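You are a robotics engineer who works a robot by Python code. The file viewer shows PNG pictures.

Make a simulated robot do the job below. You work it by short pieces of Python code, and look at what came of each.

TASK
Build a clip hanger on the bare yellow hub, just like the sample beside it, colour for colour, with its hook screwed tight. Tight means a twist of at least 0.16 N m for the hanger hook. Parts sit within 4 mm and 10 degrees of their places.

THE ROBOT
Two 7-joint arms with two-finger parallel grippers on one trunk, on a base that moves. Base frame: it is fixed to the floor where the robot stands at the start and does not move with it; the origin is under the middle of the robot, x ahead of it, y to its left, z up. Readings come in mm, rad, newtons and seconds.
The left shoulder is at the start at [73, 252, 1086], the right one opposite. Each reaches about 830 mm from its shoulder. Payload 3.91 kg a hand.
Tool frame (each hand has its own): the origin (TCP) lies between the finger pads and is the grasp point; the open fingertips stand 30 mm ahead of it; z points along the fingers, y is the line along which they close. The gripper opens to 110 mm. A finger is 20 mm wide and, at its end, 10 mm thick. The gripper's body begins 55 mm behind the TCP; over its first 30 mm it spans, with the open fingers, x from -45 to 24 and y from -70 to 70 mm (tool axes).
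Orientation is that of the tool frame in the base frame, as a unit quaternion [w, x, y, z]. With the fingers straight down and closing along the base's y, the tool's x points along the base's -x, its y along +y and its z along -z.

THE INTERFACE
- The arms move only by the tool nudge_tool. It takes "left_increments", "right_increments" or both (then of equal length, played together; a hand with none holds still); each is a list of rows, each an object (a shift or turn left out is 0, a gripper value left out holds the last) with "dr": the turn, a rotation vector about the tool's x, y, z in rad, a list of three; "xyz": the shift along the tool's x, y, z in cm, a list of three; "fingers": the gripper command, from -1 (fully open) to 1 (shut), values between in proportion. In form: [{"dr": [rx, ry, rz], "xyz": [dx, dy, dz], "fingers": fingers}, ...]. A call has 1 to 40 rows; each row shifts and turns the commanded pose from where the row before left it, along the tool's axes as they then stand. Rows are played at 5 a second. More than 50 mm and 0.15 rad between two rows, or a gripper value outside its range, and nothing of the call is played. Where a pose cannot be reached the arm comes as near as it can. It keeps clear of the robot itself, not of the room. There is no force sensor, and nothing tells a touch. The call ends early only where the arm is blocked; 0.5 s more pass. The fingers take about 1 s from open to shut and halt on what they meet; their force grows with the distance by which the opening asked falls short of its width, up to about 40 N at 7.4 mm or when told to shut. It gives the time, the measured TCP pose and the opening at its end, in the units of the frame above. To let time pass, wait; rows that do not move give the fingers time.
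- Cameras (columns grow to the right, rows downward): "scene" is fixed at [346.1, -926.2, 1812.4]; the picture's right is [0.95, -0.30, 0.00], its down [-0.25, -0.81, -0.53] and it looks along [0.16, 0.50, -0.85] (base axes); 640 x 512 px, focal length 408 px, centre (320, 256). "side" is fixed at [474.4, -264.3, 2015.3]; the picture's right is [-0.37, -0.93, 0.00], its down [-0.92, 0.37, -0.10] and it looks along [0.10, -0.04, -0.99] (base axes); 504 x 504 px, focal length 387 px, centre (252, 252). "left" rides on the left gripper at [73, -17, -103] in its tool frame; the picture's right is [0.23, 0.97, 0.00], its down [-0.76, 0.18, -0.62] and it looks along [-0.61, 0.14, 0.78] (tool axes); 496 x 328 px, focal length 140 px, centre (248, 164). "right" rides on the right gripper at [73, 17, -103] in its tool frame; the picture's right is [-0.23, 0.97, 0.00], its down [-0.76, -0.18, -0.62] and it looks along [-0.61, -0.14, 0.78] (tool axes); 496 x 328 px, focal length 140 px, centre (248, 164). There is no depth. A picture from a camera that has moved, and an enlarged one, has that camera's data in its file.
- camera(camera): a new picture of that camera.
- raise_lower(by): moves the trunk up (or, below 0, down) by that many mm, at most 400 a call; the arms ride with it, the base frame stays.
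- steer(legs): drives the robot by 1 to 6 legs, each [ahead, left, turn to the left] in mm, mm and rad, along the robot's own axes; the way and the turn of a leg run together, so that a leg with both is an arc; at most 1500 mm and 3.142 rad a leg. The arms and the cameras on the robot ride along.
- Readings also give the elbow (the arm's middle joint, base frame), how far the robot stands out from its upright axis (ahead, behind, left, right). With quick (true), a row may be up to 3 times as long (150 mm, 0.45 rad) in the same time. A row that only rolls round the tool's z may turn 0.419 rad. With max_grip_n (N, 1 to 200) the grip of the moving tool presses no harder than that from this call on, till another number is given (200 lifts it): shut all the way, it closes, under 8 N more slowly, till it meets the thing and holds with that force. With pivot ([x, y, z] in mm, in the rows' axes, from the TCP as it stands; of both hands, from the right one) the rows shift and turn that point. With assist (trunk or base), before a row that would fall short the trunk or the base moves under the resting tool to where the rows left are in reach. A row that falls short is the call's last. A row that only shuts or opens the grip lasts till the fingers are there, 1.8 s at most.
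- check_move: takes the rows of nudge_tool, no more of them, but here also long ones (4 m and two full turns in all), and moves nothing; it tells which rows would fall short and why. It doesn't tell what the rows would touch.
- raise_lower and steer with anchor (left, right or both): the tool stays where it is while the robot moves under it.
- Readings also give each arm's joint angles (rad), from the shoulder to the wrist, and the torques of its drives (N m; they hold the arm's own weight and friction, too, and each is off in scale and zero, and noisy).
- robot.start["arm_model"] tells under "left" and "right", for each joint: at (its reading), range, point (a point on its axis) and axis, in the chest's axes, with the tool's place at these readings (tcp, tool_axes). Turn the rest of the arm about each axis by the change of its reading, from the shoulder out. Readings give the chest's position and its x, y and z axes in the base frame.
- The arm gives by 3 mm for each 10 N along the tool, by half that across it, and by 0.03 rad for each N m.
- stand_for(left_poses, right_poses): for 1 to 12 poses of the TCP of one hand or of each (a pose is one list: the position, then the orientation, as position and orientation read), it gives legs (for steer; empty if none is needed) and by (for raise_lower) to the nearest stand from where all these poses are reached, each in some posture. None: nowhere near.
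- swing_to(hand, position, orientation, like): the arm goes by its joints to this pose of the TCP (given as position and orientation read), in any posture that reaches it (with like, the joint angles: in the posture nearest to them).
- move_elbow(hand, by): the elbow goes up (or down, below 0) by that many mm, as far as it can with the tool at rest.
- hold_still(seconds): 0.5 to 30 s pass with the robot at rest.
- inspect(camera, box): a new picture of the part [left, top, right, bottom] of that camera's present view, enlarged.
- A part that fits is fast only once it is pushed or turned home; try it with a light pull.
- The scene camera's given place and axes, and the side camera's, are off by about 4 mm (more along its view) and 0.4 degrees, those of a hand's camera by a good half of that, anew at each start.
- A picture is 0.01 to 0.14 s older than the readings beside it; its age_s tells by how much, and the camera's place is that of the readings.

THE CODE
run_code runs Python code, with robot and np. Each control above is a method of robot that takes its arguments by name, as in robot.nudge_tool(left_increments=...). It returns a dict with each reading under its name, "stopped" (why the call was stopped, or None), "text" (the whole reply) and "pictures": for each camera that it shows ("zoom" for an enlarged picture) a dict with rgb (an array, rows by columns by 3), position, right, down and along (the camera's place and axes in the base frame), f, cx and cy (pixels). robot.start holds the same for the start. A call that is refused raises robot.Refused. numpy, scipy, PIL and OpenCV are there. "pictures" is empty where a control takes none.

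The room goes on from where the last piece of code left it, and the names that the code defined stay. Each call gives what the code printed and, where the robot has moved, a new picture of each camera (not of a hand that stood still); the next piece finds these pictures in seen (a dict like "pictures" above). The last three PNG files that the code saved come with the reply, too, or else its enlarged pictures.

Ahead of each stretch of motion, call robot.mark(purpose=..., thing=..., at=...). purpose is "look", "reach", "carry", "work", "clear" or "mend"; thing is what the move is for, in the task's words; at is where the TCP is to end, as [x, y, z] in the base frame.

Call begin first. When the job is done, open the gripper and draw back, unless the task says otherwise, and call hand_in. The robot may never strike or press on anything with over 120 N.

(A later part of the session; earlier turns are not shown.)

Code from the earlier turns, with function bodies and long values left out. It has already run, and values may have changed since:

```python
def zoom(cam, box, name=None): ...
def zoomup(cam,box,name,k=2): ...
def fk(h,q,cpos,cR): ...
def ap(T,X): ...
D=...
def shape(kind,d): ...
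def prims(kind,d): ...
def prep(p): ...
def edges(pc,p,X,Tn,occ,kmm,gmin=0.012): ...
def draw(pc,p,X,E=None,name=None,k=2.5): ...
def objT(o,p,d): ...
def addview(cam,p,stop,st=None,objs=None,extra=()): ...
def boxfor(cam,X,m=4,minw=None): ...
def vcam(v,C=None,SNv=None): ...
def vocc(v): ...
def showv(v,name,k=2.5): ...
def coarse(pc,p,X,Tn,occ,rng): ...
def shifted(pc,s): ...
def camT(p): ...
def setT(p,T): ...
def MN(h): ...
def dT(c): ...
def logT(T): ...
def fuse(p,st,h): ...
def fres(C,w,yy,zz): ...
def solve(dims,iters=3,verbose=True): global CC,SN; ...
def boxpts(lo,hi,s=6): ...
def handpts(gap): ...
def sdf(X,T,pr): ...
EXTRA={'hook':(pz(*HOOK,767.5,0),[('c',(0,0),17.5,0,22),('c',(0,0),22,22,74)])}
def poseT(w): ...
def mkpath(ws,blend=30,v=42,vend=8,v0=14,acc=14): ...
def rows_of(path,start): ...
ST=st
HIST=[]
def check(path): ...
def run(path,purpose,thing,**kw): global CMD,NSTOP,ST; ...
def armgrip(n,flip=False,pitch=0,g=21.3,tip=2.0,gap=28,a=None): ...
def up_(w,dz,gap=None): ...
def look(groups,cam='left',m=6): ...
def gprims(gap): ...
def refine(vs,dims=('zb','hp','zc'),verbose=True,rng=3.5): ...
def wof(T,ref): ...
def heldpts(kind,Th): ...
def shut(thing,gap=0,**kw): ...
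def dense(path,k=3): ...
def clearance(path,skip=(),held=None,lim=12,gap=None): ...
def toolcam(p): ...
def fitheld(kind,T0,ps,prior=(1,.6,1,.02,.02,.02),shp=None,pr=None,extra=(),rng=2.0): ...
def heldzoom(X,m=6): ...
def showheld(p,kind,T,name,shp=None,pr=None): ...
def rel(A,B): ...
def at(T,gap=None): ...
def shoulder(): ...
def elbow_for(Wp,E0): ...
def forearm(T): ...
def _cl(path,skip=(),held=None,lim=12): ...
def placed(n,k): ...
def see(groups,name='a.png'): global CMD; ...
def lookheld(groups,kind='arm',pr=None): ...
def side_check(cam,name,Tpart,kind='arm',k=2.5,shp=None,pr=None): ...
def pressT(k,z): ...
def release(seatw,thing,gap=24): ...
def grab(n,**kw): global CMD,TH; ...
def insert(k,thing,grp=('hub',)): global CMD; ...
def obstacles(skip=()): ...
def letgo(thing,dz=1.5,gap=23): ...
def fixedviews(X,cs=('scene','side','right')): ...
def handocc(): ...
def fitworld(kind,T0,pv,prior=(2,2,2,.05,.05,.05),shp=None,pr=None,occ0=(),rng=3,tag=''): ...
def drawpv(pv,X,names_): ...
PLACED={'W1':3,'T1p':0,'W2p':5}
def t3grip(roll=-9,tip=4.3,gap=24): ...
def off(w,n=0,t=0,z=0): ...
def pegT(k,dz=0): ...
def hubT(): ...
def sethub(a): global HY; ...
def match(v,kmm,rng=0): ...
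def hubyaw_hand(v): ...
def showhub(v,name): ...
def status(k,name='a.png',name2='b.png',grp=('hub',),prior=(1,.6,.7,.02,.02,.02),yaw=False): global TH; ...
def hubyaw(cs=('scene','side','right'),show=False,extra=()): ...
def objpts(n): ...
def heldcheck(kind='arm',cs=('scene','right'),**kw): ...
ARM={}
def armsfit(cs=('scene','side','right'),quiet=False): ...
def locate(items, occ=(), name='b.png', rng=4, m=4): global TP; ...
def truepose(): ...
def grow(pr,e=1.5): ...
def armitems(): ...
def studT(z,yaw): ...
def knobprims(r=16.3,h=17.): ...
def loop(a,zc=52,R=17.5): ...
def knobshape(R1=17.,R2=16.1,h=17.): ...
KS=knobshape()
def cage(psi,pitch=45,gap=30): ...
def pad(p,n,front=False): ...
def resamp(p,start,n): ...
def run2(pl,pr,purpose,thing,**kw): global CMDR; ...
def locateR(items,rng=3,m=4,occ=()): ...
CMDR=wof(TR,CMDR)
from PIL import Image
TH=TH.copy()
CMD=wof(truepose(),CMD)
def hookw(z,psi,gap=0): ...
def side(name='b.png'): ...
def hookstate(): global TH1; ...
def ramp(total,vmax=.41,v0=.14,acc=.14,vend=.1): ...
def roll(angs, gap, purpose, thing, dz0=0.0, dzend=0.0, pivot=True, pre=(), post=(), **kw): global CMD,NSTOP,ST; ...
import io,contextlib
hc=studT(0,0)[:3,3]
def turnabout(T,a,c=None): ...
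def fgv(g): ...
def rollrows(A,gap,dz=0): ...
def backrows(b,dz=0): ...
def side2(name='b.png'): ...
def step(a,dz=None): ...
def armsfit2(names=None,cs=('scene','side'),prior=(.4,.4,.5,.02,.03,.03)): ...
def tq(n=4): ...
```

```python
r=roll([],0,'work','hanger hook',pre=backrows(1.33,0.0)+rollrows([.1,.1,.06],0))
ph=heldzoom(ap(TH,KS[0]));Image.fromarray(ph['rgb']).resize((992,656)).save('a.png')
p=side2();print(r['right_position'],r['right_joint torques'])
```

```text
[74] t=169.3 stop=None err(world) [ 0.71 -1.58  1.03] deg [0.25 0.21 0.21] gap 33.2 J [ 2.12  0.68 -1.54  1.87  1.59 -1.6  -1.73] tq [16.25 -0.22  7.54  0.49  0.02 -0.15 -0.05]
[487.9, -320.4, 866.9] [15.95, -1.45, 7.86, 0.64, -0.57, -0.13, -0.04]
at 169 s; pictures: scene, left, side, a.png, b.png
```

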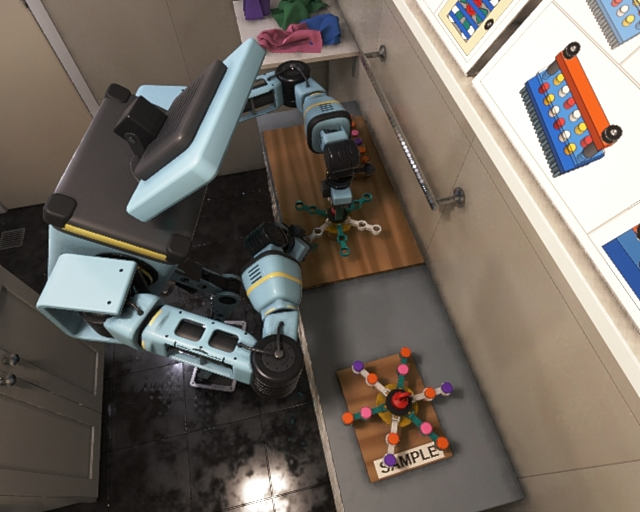

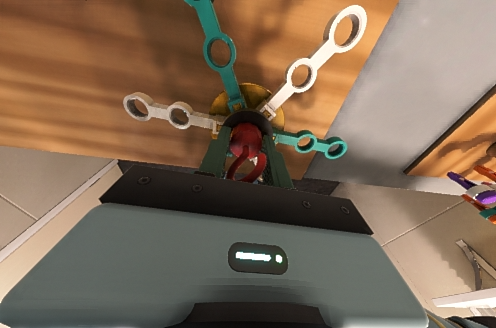

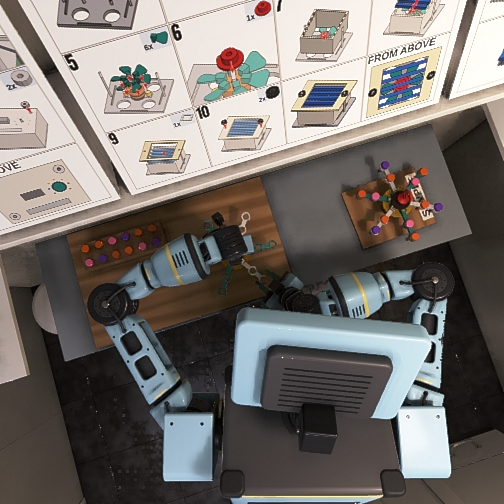

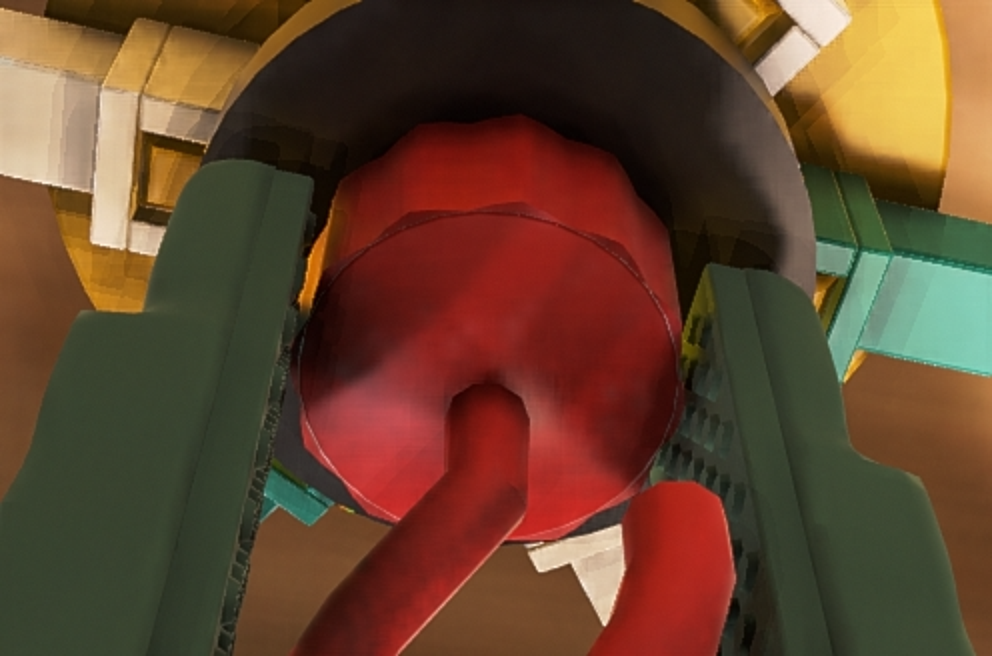

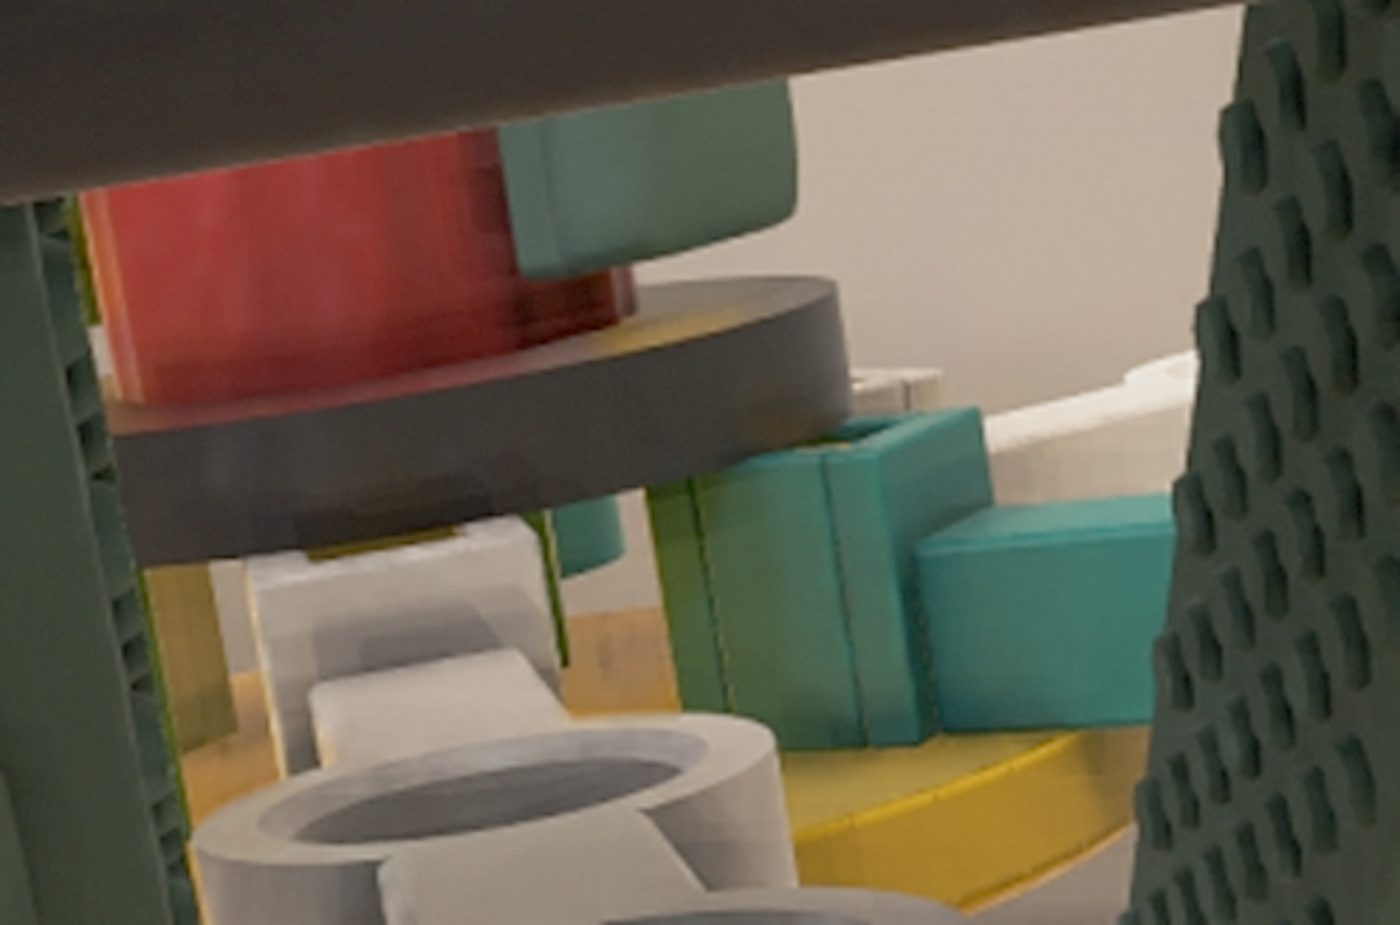

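```python
def rightlever(r):
    pts,R,ax=fk('right',r['right_joint angles'],np.array(r['chest position']),np.array(r['chest axes']).T)
    c=ap(ARM['W1'],np.array([[88,-13.5,6]]))[0];f=ARM['W1'][:3,:3]@np.array([0,-1,0])   # force on the finger
    c=c+(pts[7]-np.array(r['right_position']))
    lev=abs(np.cross(ap(ARM['W1'],np.array([[88,-13.5,6]]))[0]-hc,f)[2])/1000
    return -np.array([ax[i]@np.cross(c-pts[i],f) for i in range(7)])/1000/lev
G=rightlever(ST);print(G)
B=np.mean([h[1]['right_joint torques'] for h in HIST[-17:-12]],0);print(B)
SD=np.array([.3,.2,.08,.12,.03,.03,.012])
def twist(t): return float(((np.array(t)-B)*G/SD**2).sum()/(G**2/SD**2).sum())
print([round(twist(h[1]['right_joint torques']),3) for h in HIST[-17:]],'sd',1/np.sqrt((G**2/SD**2).sum()))
```

```text
[ 1.53  4.13 -0.2  -3.04 -0.6   1.65  0.  ]
[15.53 -2.56  7.97  1.08 -0.52 -0.38 -0.04]
[-0.007, 0.019, -0.006, -0.001, -0.005, 0.012, 0.031, -0.008, 0.045, 0.013, 0.038, 0.044, 0.014, 0.036, 0.008, 0.055, 0.157] sd 0.014887407498221
at 169 s; pictures: none, as the robot has not moved
```

```python
r=roll([],0,'work','hanger hook',pre=rollrows([.09,.09,.06],0))
ph=heldzoom(ap(TH,KS[0]));Image.fromarray(ph['rgb']).resize((992,656)).save('a.png')
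p=side2();print(r['right_position'],r['right_joint torques'],twist(r['right_joint torques']))
```

```text
[75] t=170.2 stop=None err(world) [ 0.54 -1.43  1.13] deg [0.05 0.22 0.31] gap 32.6 J [ 2.11  0.68 -1.53  1.88  1.59 -1.61 -1.97] tq [16.7   1.    7.42  0.23  0.02 -0.57 -0.05]
[488.1, -320.9, 867.0] [15.82, -1.59, 7.83, 0.89, -0.56, -0.11, -0.02] 0.14817994562185113
at 170 s; pictures: scene, left, side, a.png, b.png
```

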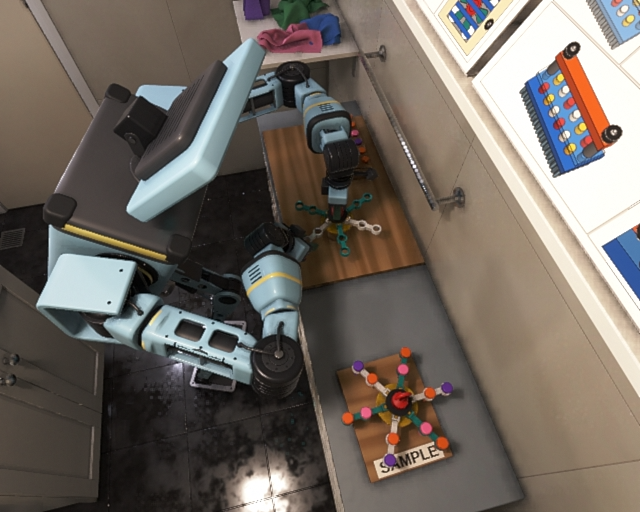

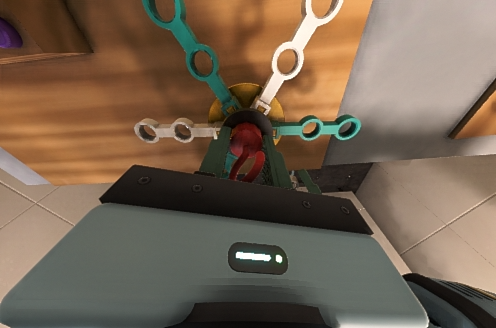

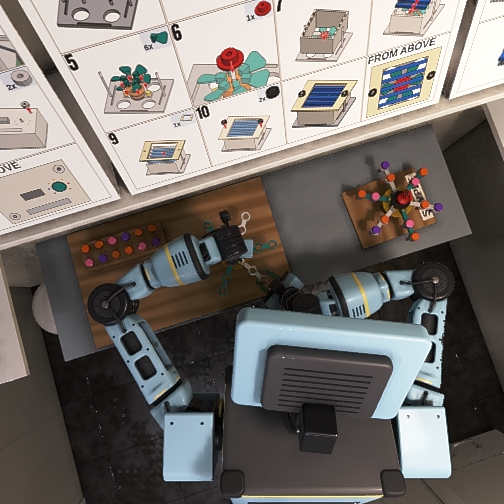

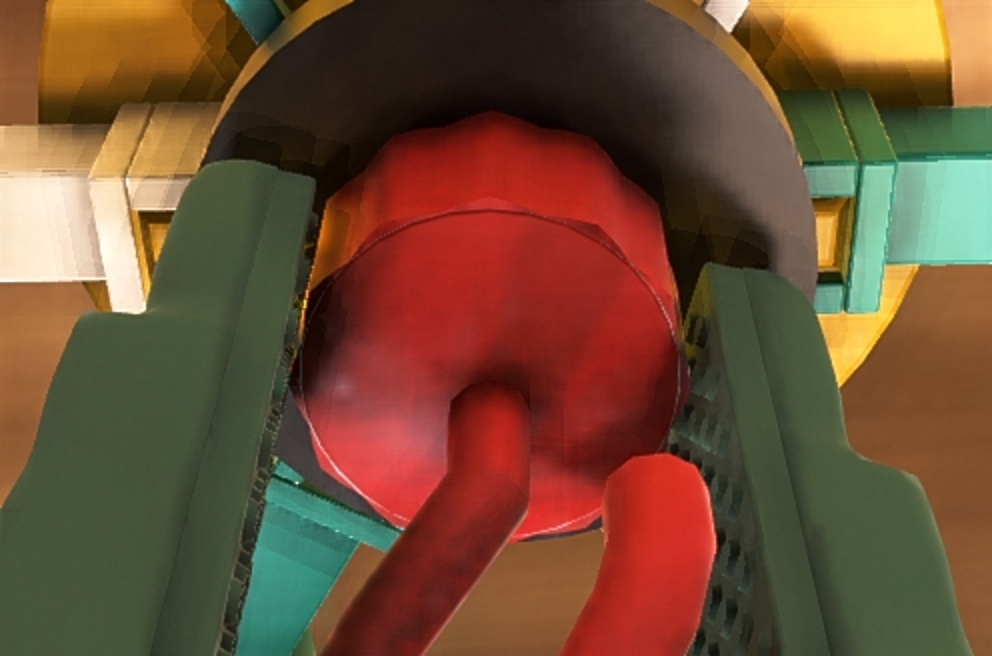

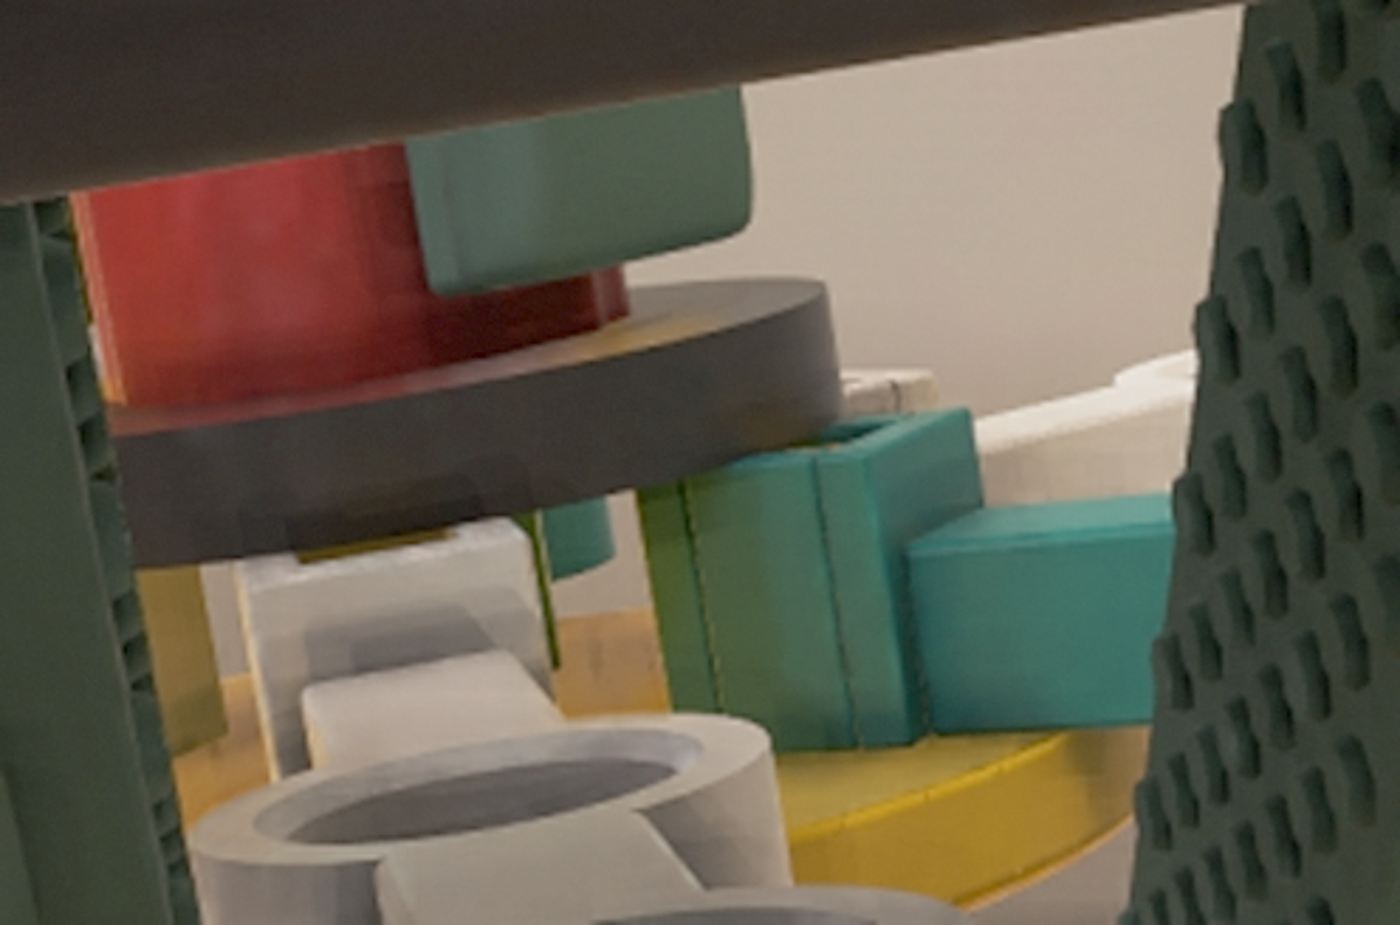

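```python
r=roll([],0,'work','hanger hook',pre=[dict(fingers=1.0)]+rollrows([.08,.09,.08,.05],0),max_grip_n=26)
ph=heldzoom(ap(TH,KS[0]));Image.fromarray(ph['rgb']).resize((992,656)).save('a.png')
p=side2();print(r['right_position'],r['right_joint torques'],twist(r['right_joint torques']))
```

```text
[76] t=171.6 stop=None err(world) [ 0.77 -1.89  1.23] deg [-0.25 -0.03  0.58] gap 31.2 J [ 2.1   0.68 -1.53  1.88  1.58 -1.6  -2.26] tq [16.4   0.87  6.84  0.47  0.27 -0.86 -0.24]
[487.9, -320.7, 866.8] [16.16, -1.34, 7.83, 0.82, -0.46, 0.02, -0.06] 0.19620329863700237
at 172 s; pictures: scene, left, side, a.png, b.png
```

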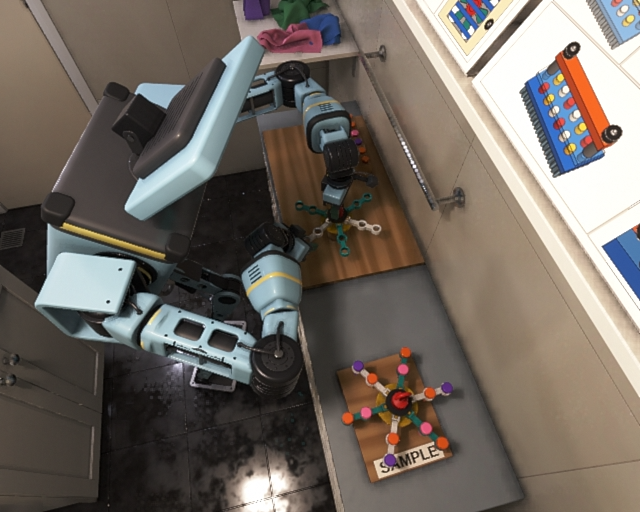

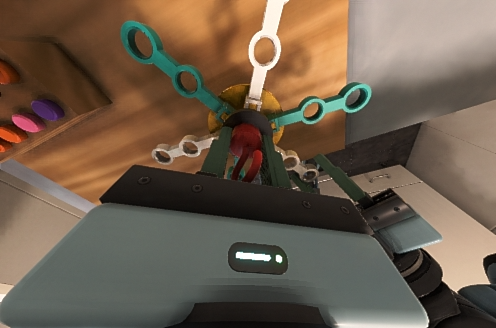

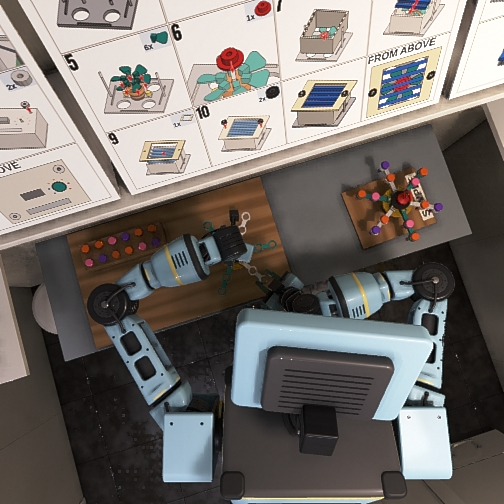

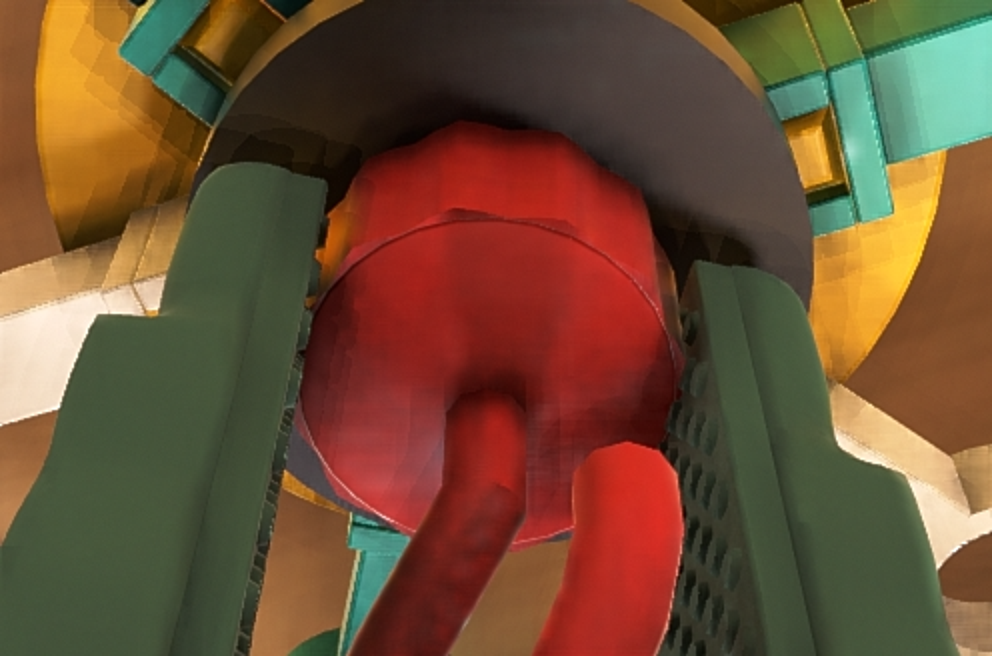

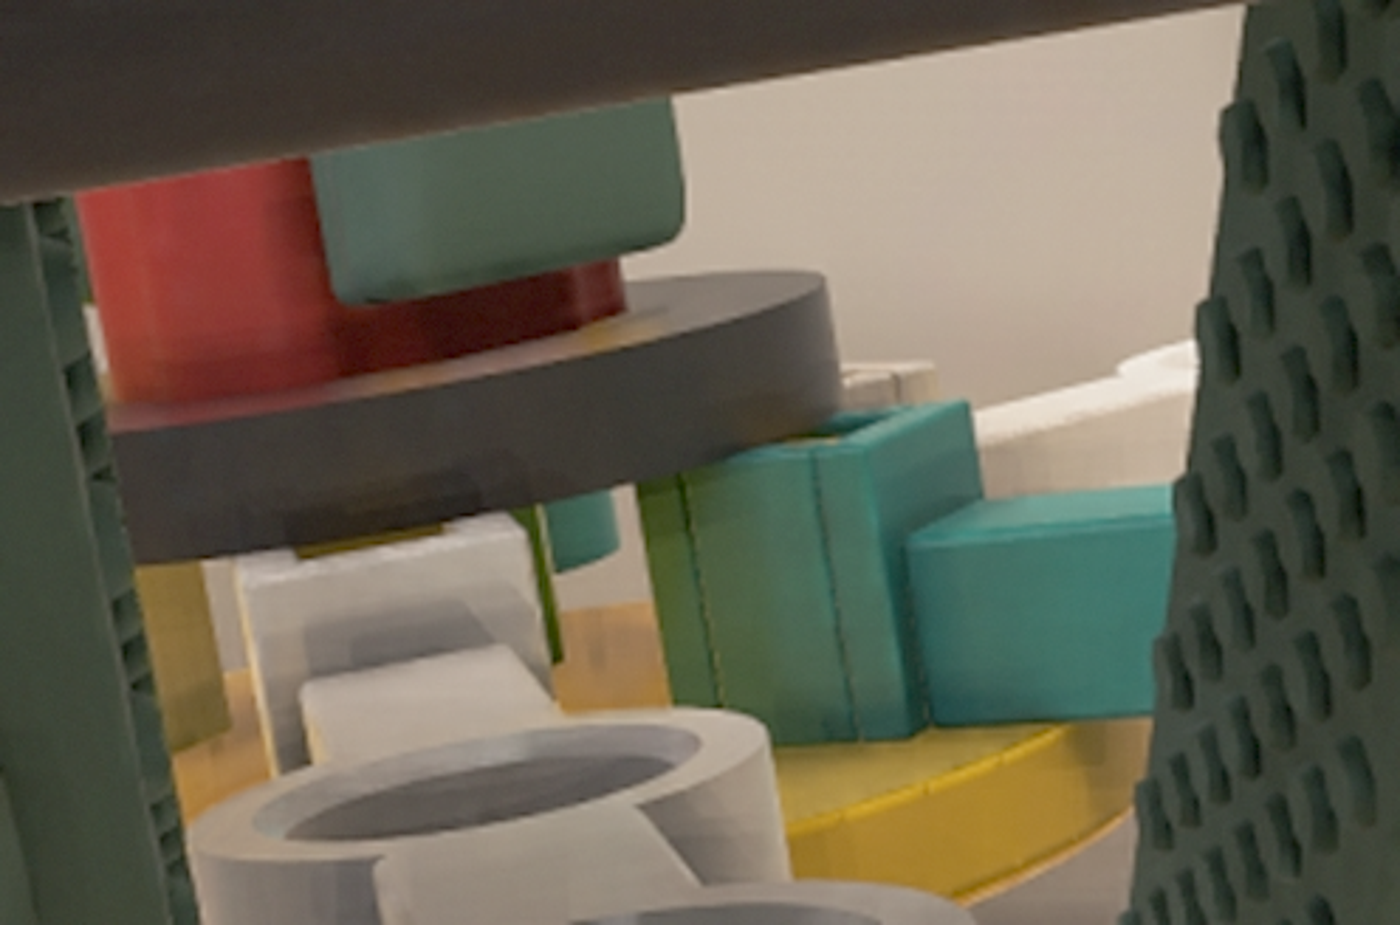

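```python
L,R=tq(4);print([round(twist(t),3) for t in R])
ARM['W3p']=pegT(1)@dT(np.array([0,0,.6,0,0,0]));armsfit2()
zoomup('scene',boxfor('scene',np.vstack([ap(ARM[n],shape('arm',D)[0]) for n in PLACED]),8),'a.png',2)
```

```text
J7 [-0.19 -0.09 -0.1  -0.05] mean -0.108 
right [15.77 -1.87  7.81  0.71 -0.55 -0.17 -0.04] sd [0.21 0.22 0.02 0.03 0.02 0.04 0.01]
[0.163, 0.133, 0.108, 0.097]
W1 [-0.08 -0.87  0.43  1.2  -0.4   5.86] [116, 84] med 0.4
T1p [-0.27 -1.15  0.72 -0.63 -0.3  -1.24] [107, 25] med 0.45
W2p [-0.27 -1.37  1.09  0.07 -0.4  -1.28] [125, 25] med 0.53
T3p [-0.36 -0.44  0.6   0.87 -0.65 -1.6 ] [128, 73] med 0.57
T2p [-0.29 -0.77  0.74  1.17  0.45 -2.03] [113, 86] med 0.55
W3p [-0.42  0.02  0.52  0.12 -0.39 -1.01] [31] med 1.04
at 174 s; pictures: scene, side, a.png
```

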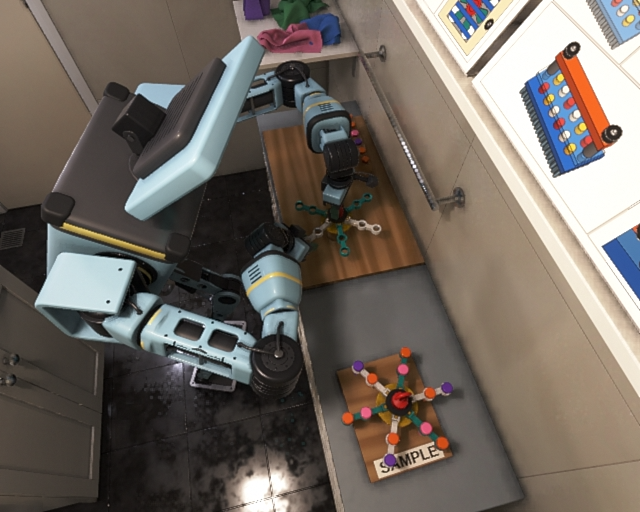

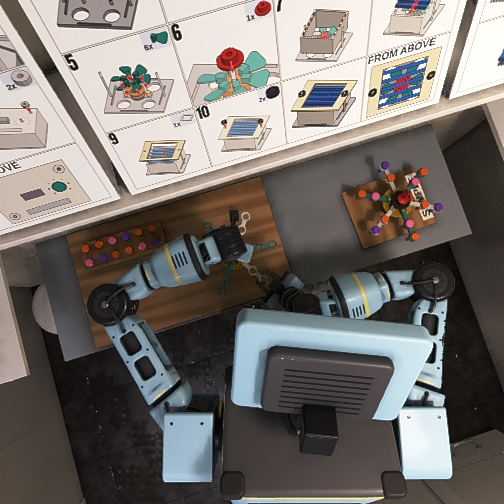

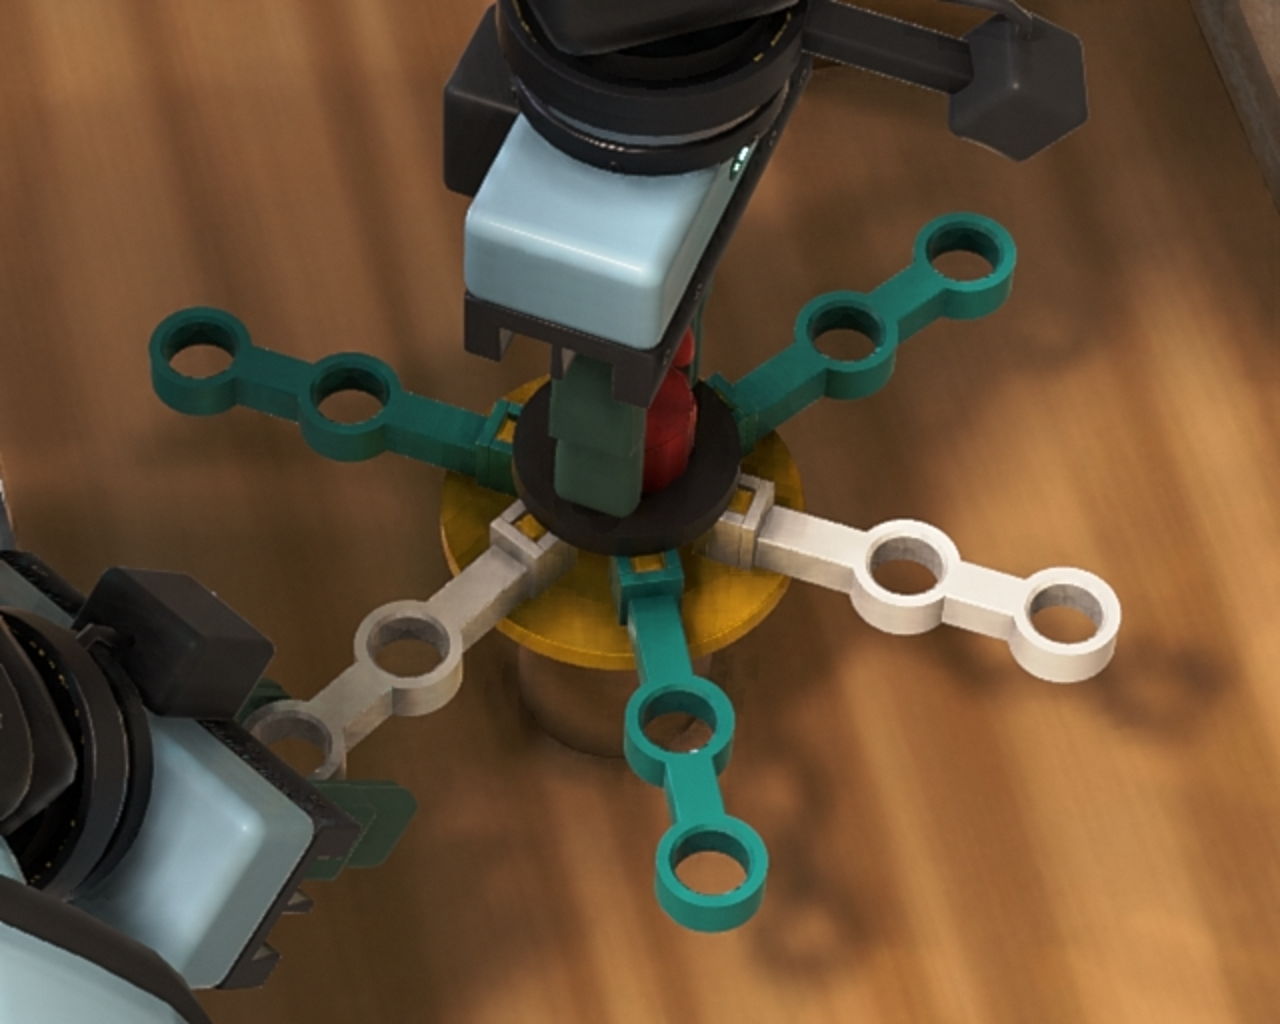

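```python
ph0=heldzoom(ap(TH,KS[0]));Image.fromarray(ph0['rgb']).resize((992,656)).save('c.png')
r=roll([],0,'work','hanger hook',pre=[dict(fingers=1.0)]+rollrows([.07,.08,.07,.05],0),max_grip_n=38)
print(r['right_position'],r['right_joint torques'],twist(r['right_joint torques']))
ph=heldzoom(ap(TH,KS[0]));Image.fromarray(ph['rgb']).resize((992,656)).save('a.png')
p=side2()
```

```text
[77] t=174.9 stop=None err(world) [ 0.55 -2.18  1.13] deg [-0.1   0.05  0.78] gap 31.0 J [ 2.09  0.68 -1.52  1.87  1.57 -1.61 -2.53] tq [16.19  0.83  7.12  0.69  0.17 -0.74 -0.22]
[488.0, -320.7, 866.9] [15.83, -1.44, 7.74, 0.44, -0.55, 0.0, -0.04] 0.21631700802494463
at 175 s; pictures: scene, left, side, c.png, a.png, b.png
```

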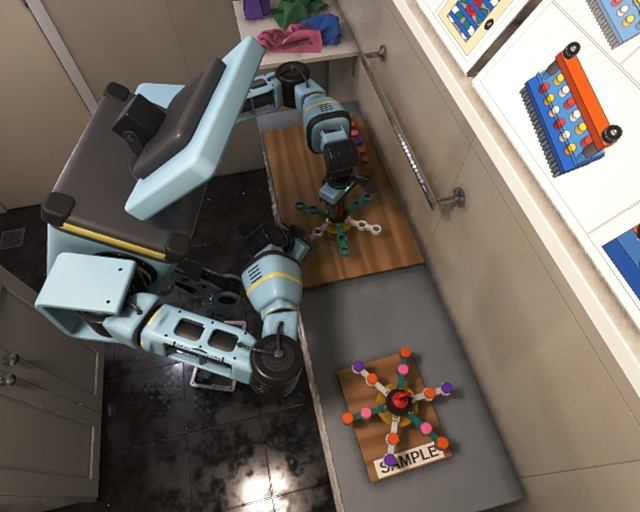

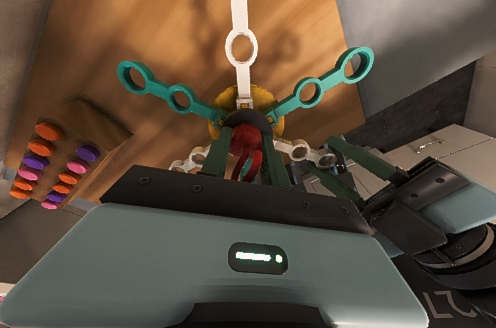

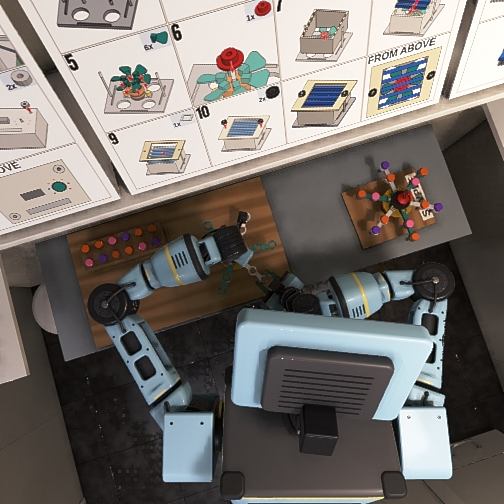

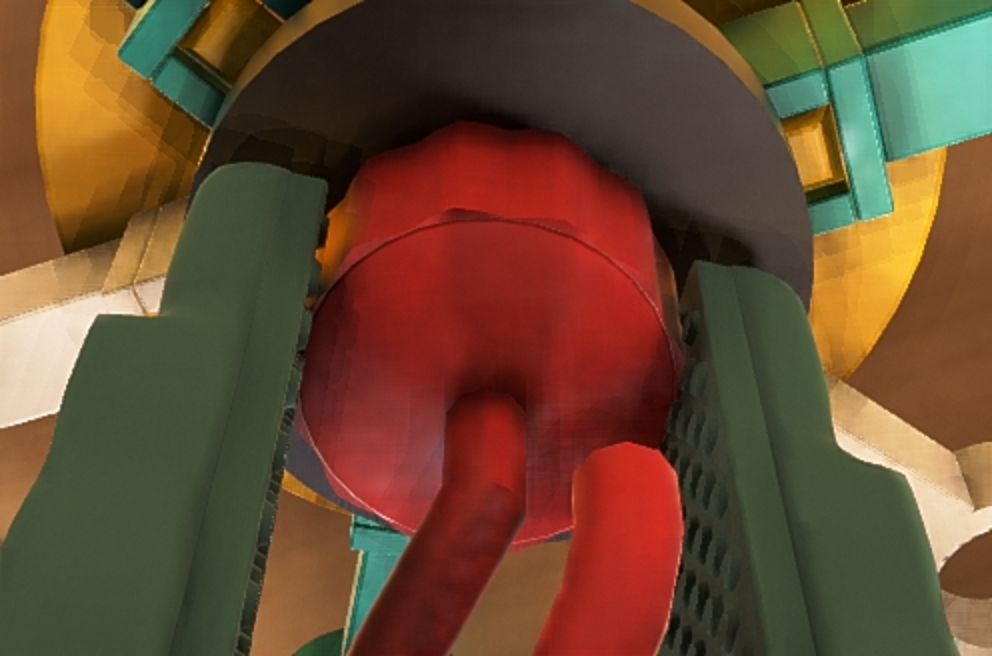

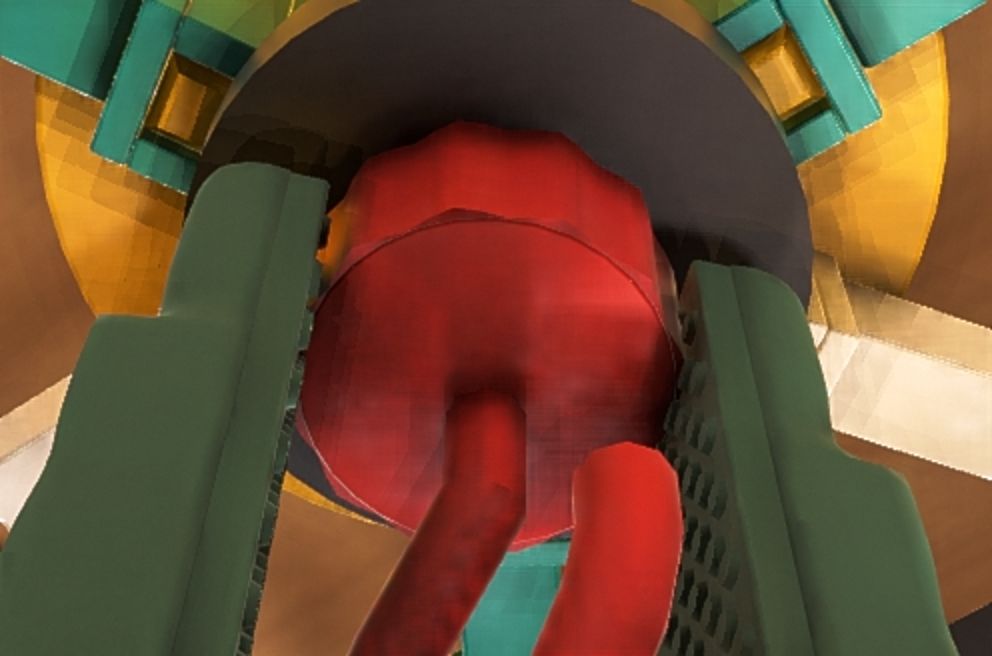

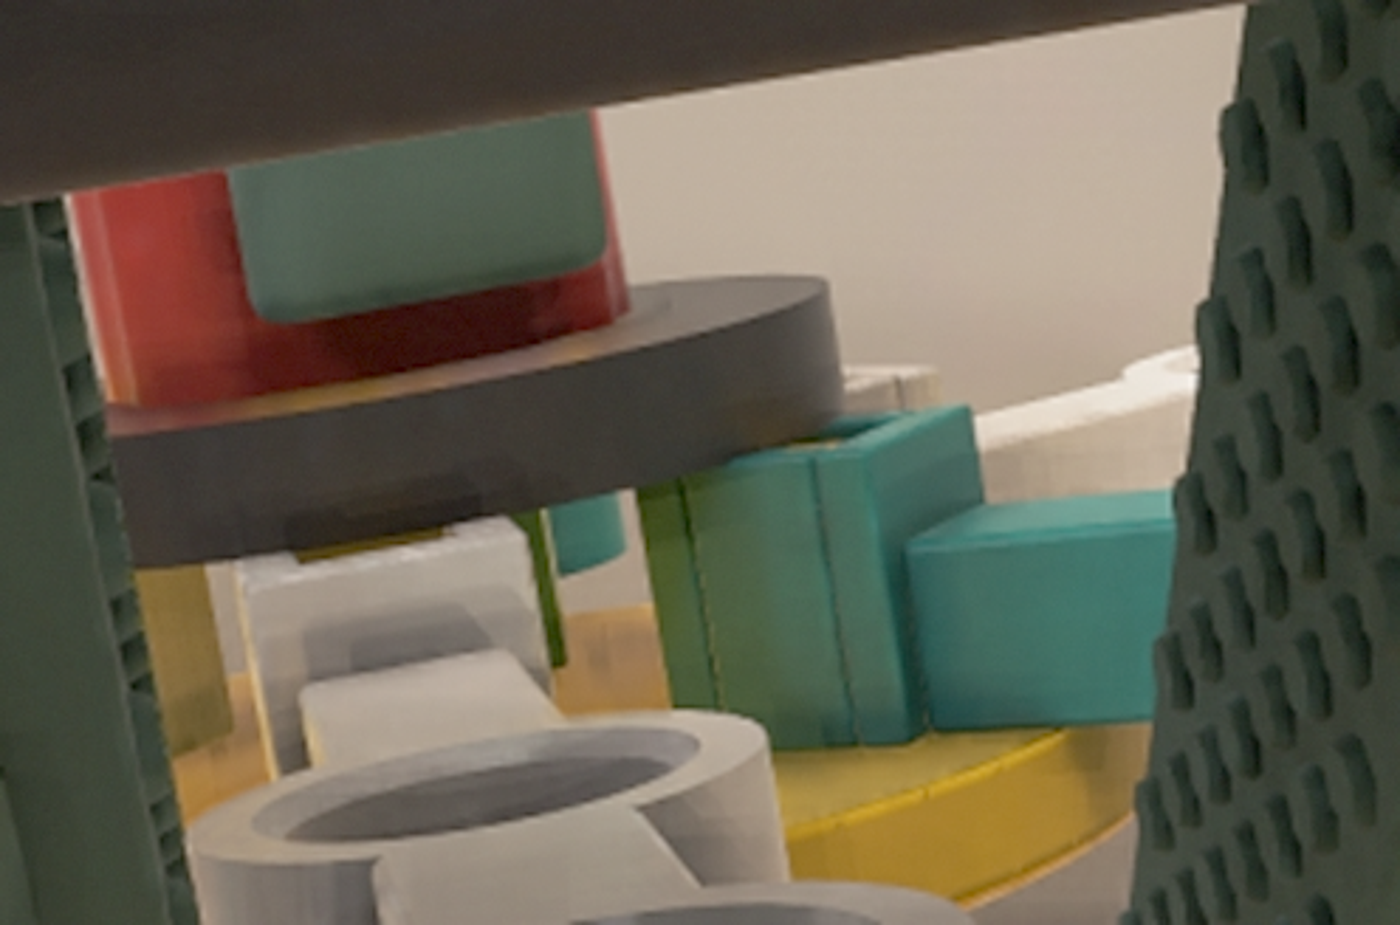

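```python
r=roll([],0,'work','hanger hook',pre=rollrows([.08,.09,.08],0))
print(r['right_position'],r['right_joint torques'],twist(r['right_joint torques']))
ph=heldzoom(ap(TH,KS[0]));Image.fromarray(ph['rgb']).resize((992,656)).save('a.png')
armsfit2();p=side2()
```

```text
[78] t=176.0 stop=None err(world) [ 0.41 -2.5   1.13] deg [0.07 0.09 0.81] gap 31.0 J [ 2.12  0.68 -1.54  1.87  1.59 -1.6  -2.78] tq [17.23  0.61  7.2   0.21 -0.07 -0.66 -0.33]
[487.7, -320.8, 866.9] [15.61, -1.13, 7.95, 0.33, -0.77, -0.04, -0.04] 0.2424025045951732
W1 [-0.07 -1.03  0.36  1.31 -0.89  5.63] [117, 81] med 0.37
T1p [-0.28 -1.64  0.71 -0.55 -0.08 -1.81] [47, 23] med 0.43
W2p [-0.26 -1.65  0.92  0.09 -0.17 -1.82] [127] med 0.49
T3p [-0.29 -0.72  0.47  0.65 -0.7  -2.18] [128, 80] med 0.64
T2p [-0.33 -1.12  0.76  1.47  0.05 -2.52] [109, 86] med 0.49
W3p [-0.73  0.04  0.45 -0.27 -1.17 -2.35] [37] med 1.71
at 176 s; pictures: scene, left, side, a.png, b.png
```

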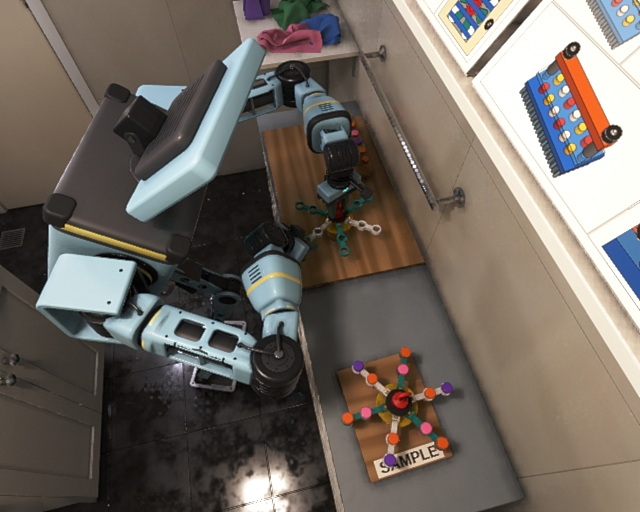

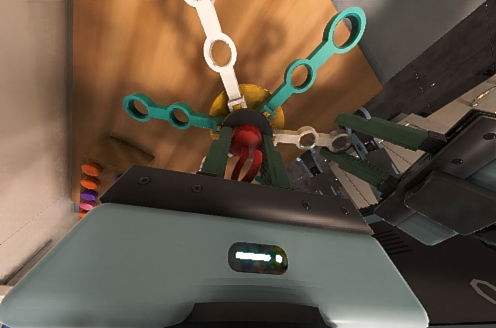

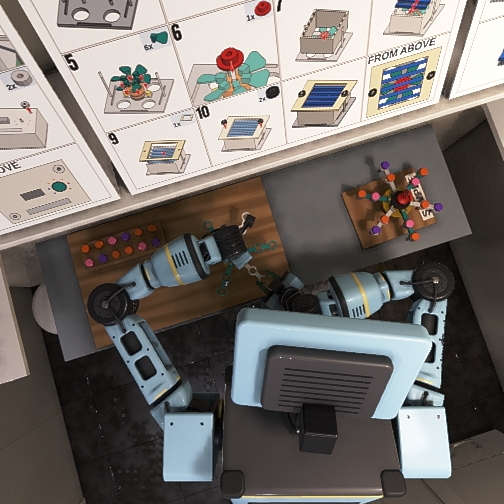

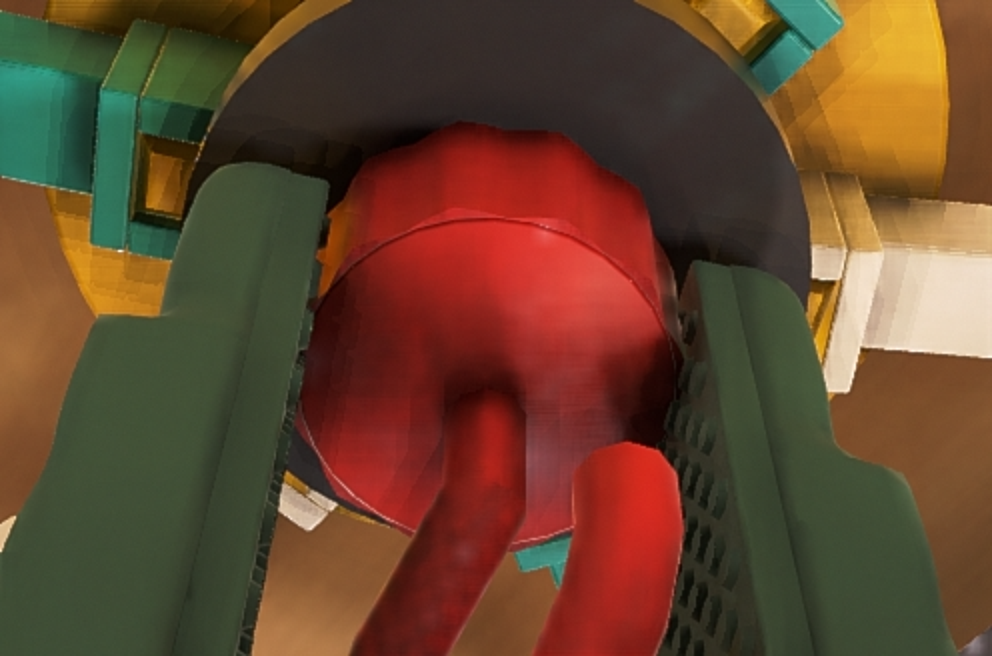

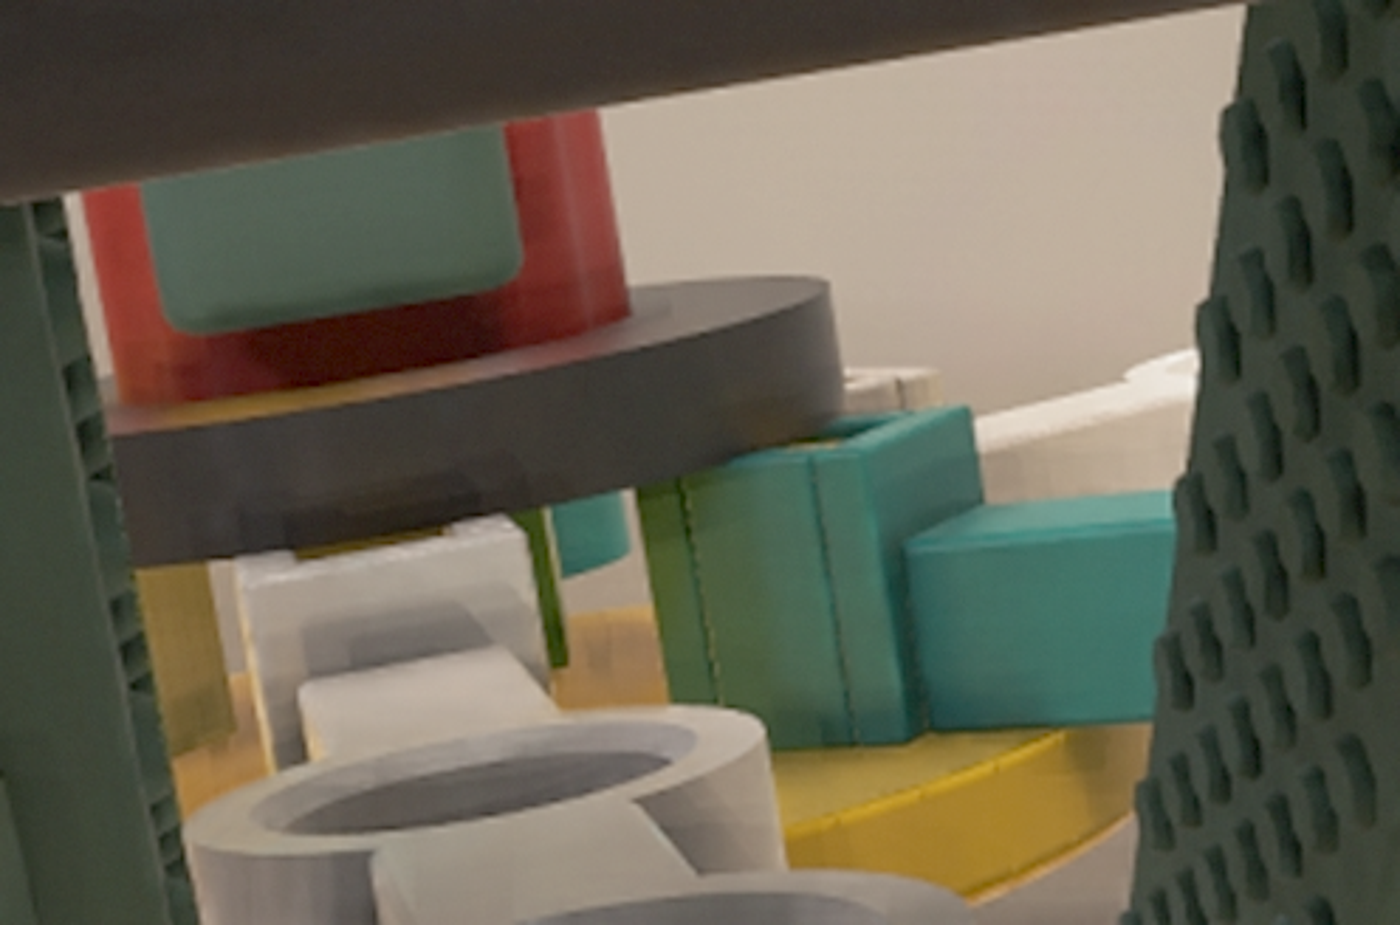

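```python
tcw=np.array([np.cos(np.radians(118)),np.sin(np.radians(118)),0,0,0,0,0])
p0=zoom('left',[110,0,380,180])
l1=CMD+[0.3,-1.8,0.8,0.5,0,0,0]
pr=np.array([CMDR+tcw*s for s in (3,6,8.5,10.5,11.5)])
r=run2(np.array([CMD+(l1-CMD)*s for s in (.5,1,1,1,1)]),pr,'work','white arm')
print(r['right_joint torques'],twist(r['right_joint torques']))
armsfit2()
p1=zoom('left',[110,0,380,180])
Image.fromarray(np.vstack([p0['rgb'],p1['rgb']])).resize((992,1312)).save('a.png')
```

```text
[79] t=177.1 stop=None err(world) [ 0.21 -0.4   0.43] deg [ 0.2   0.28 -0.36] gap 31.0 J [ 2.12  0.68 -1.54  1.87  1.59 -1.61 -2.79] tq [18.41 -0.24  8.1  -0.42 -0.3   0.13  0.08]
   right err [ 1.64 -0.83  2.29] [0.19 0.21 0.1 ] gap 34.6 J [ 1.98  0.3  -1.72  2.21 -2.47  1.18 -1.92] elbow [333.1, -679.2, 1040.8] chest [137.7, -251.7, 1096.0]
[14.7, -4.83, 8.44, 1.78, -0.58, -1.0, -0.03] -0.3342003637982174
W1 [-0.14 -1.22  0.4   0.78 -0.79  4.32] [110, 81] med 0.46
T1p [-0.31 -1.92  0.67 -0.56  0.01 -2.14] [48, 24] med 0.4
W2p [-0.28 -1.87  0.8  -0.03  0.05 -2.22] [127] med 0.51
T3p [-0.27 -0.89  0.43  0.31 -0.48 -2.47] [127, 79] med 0.59
T2p [-0.32 -1.23  0.8   1.05 -0.17 -2.94] [109, 86] med 0.57
W3p [-1.13  0.01  0.39 -0.63 -2.36 -3.53] [34] med 1.47
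at 177 s; pictures: scene, right, side, a.png
```

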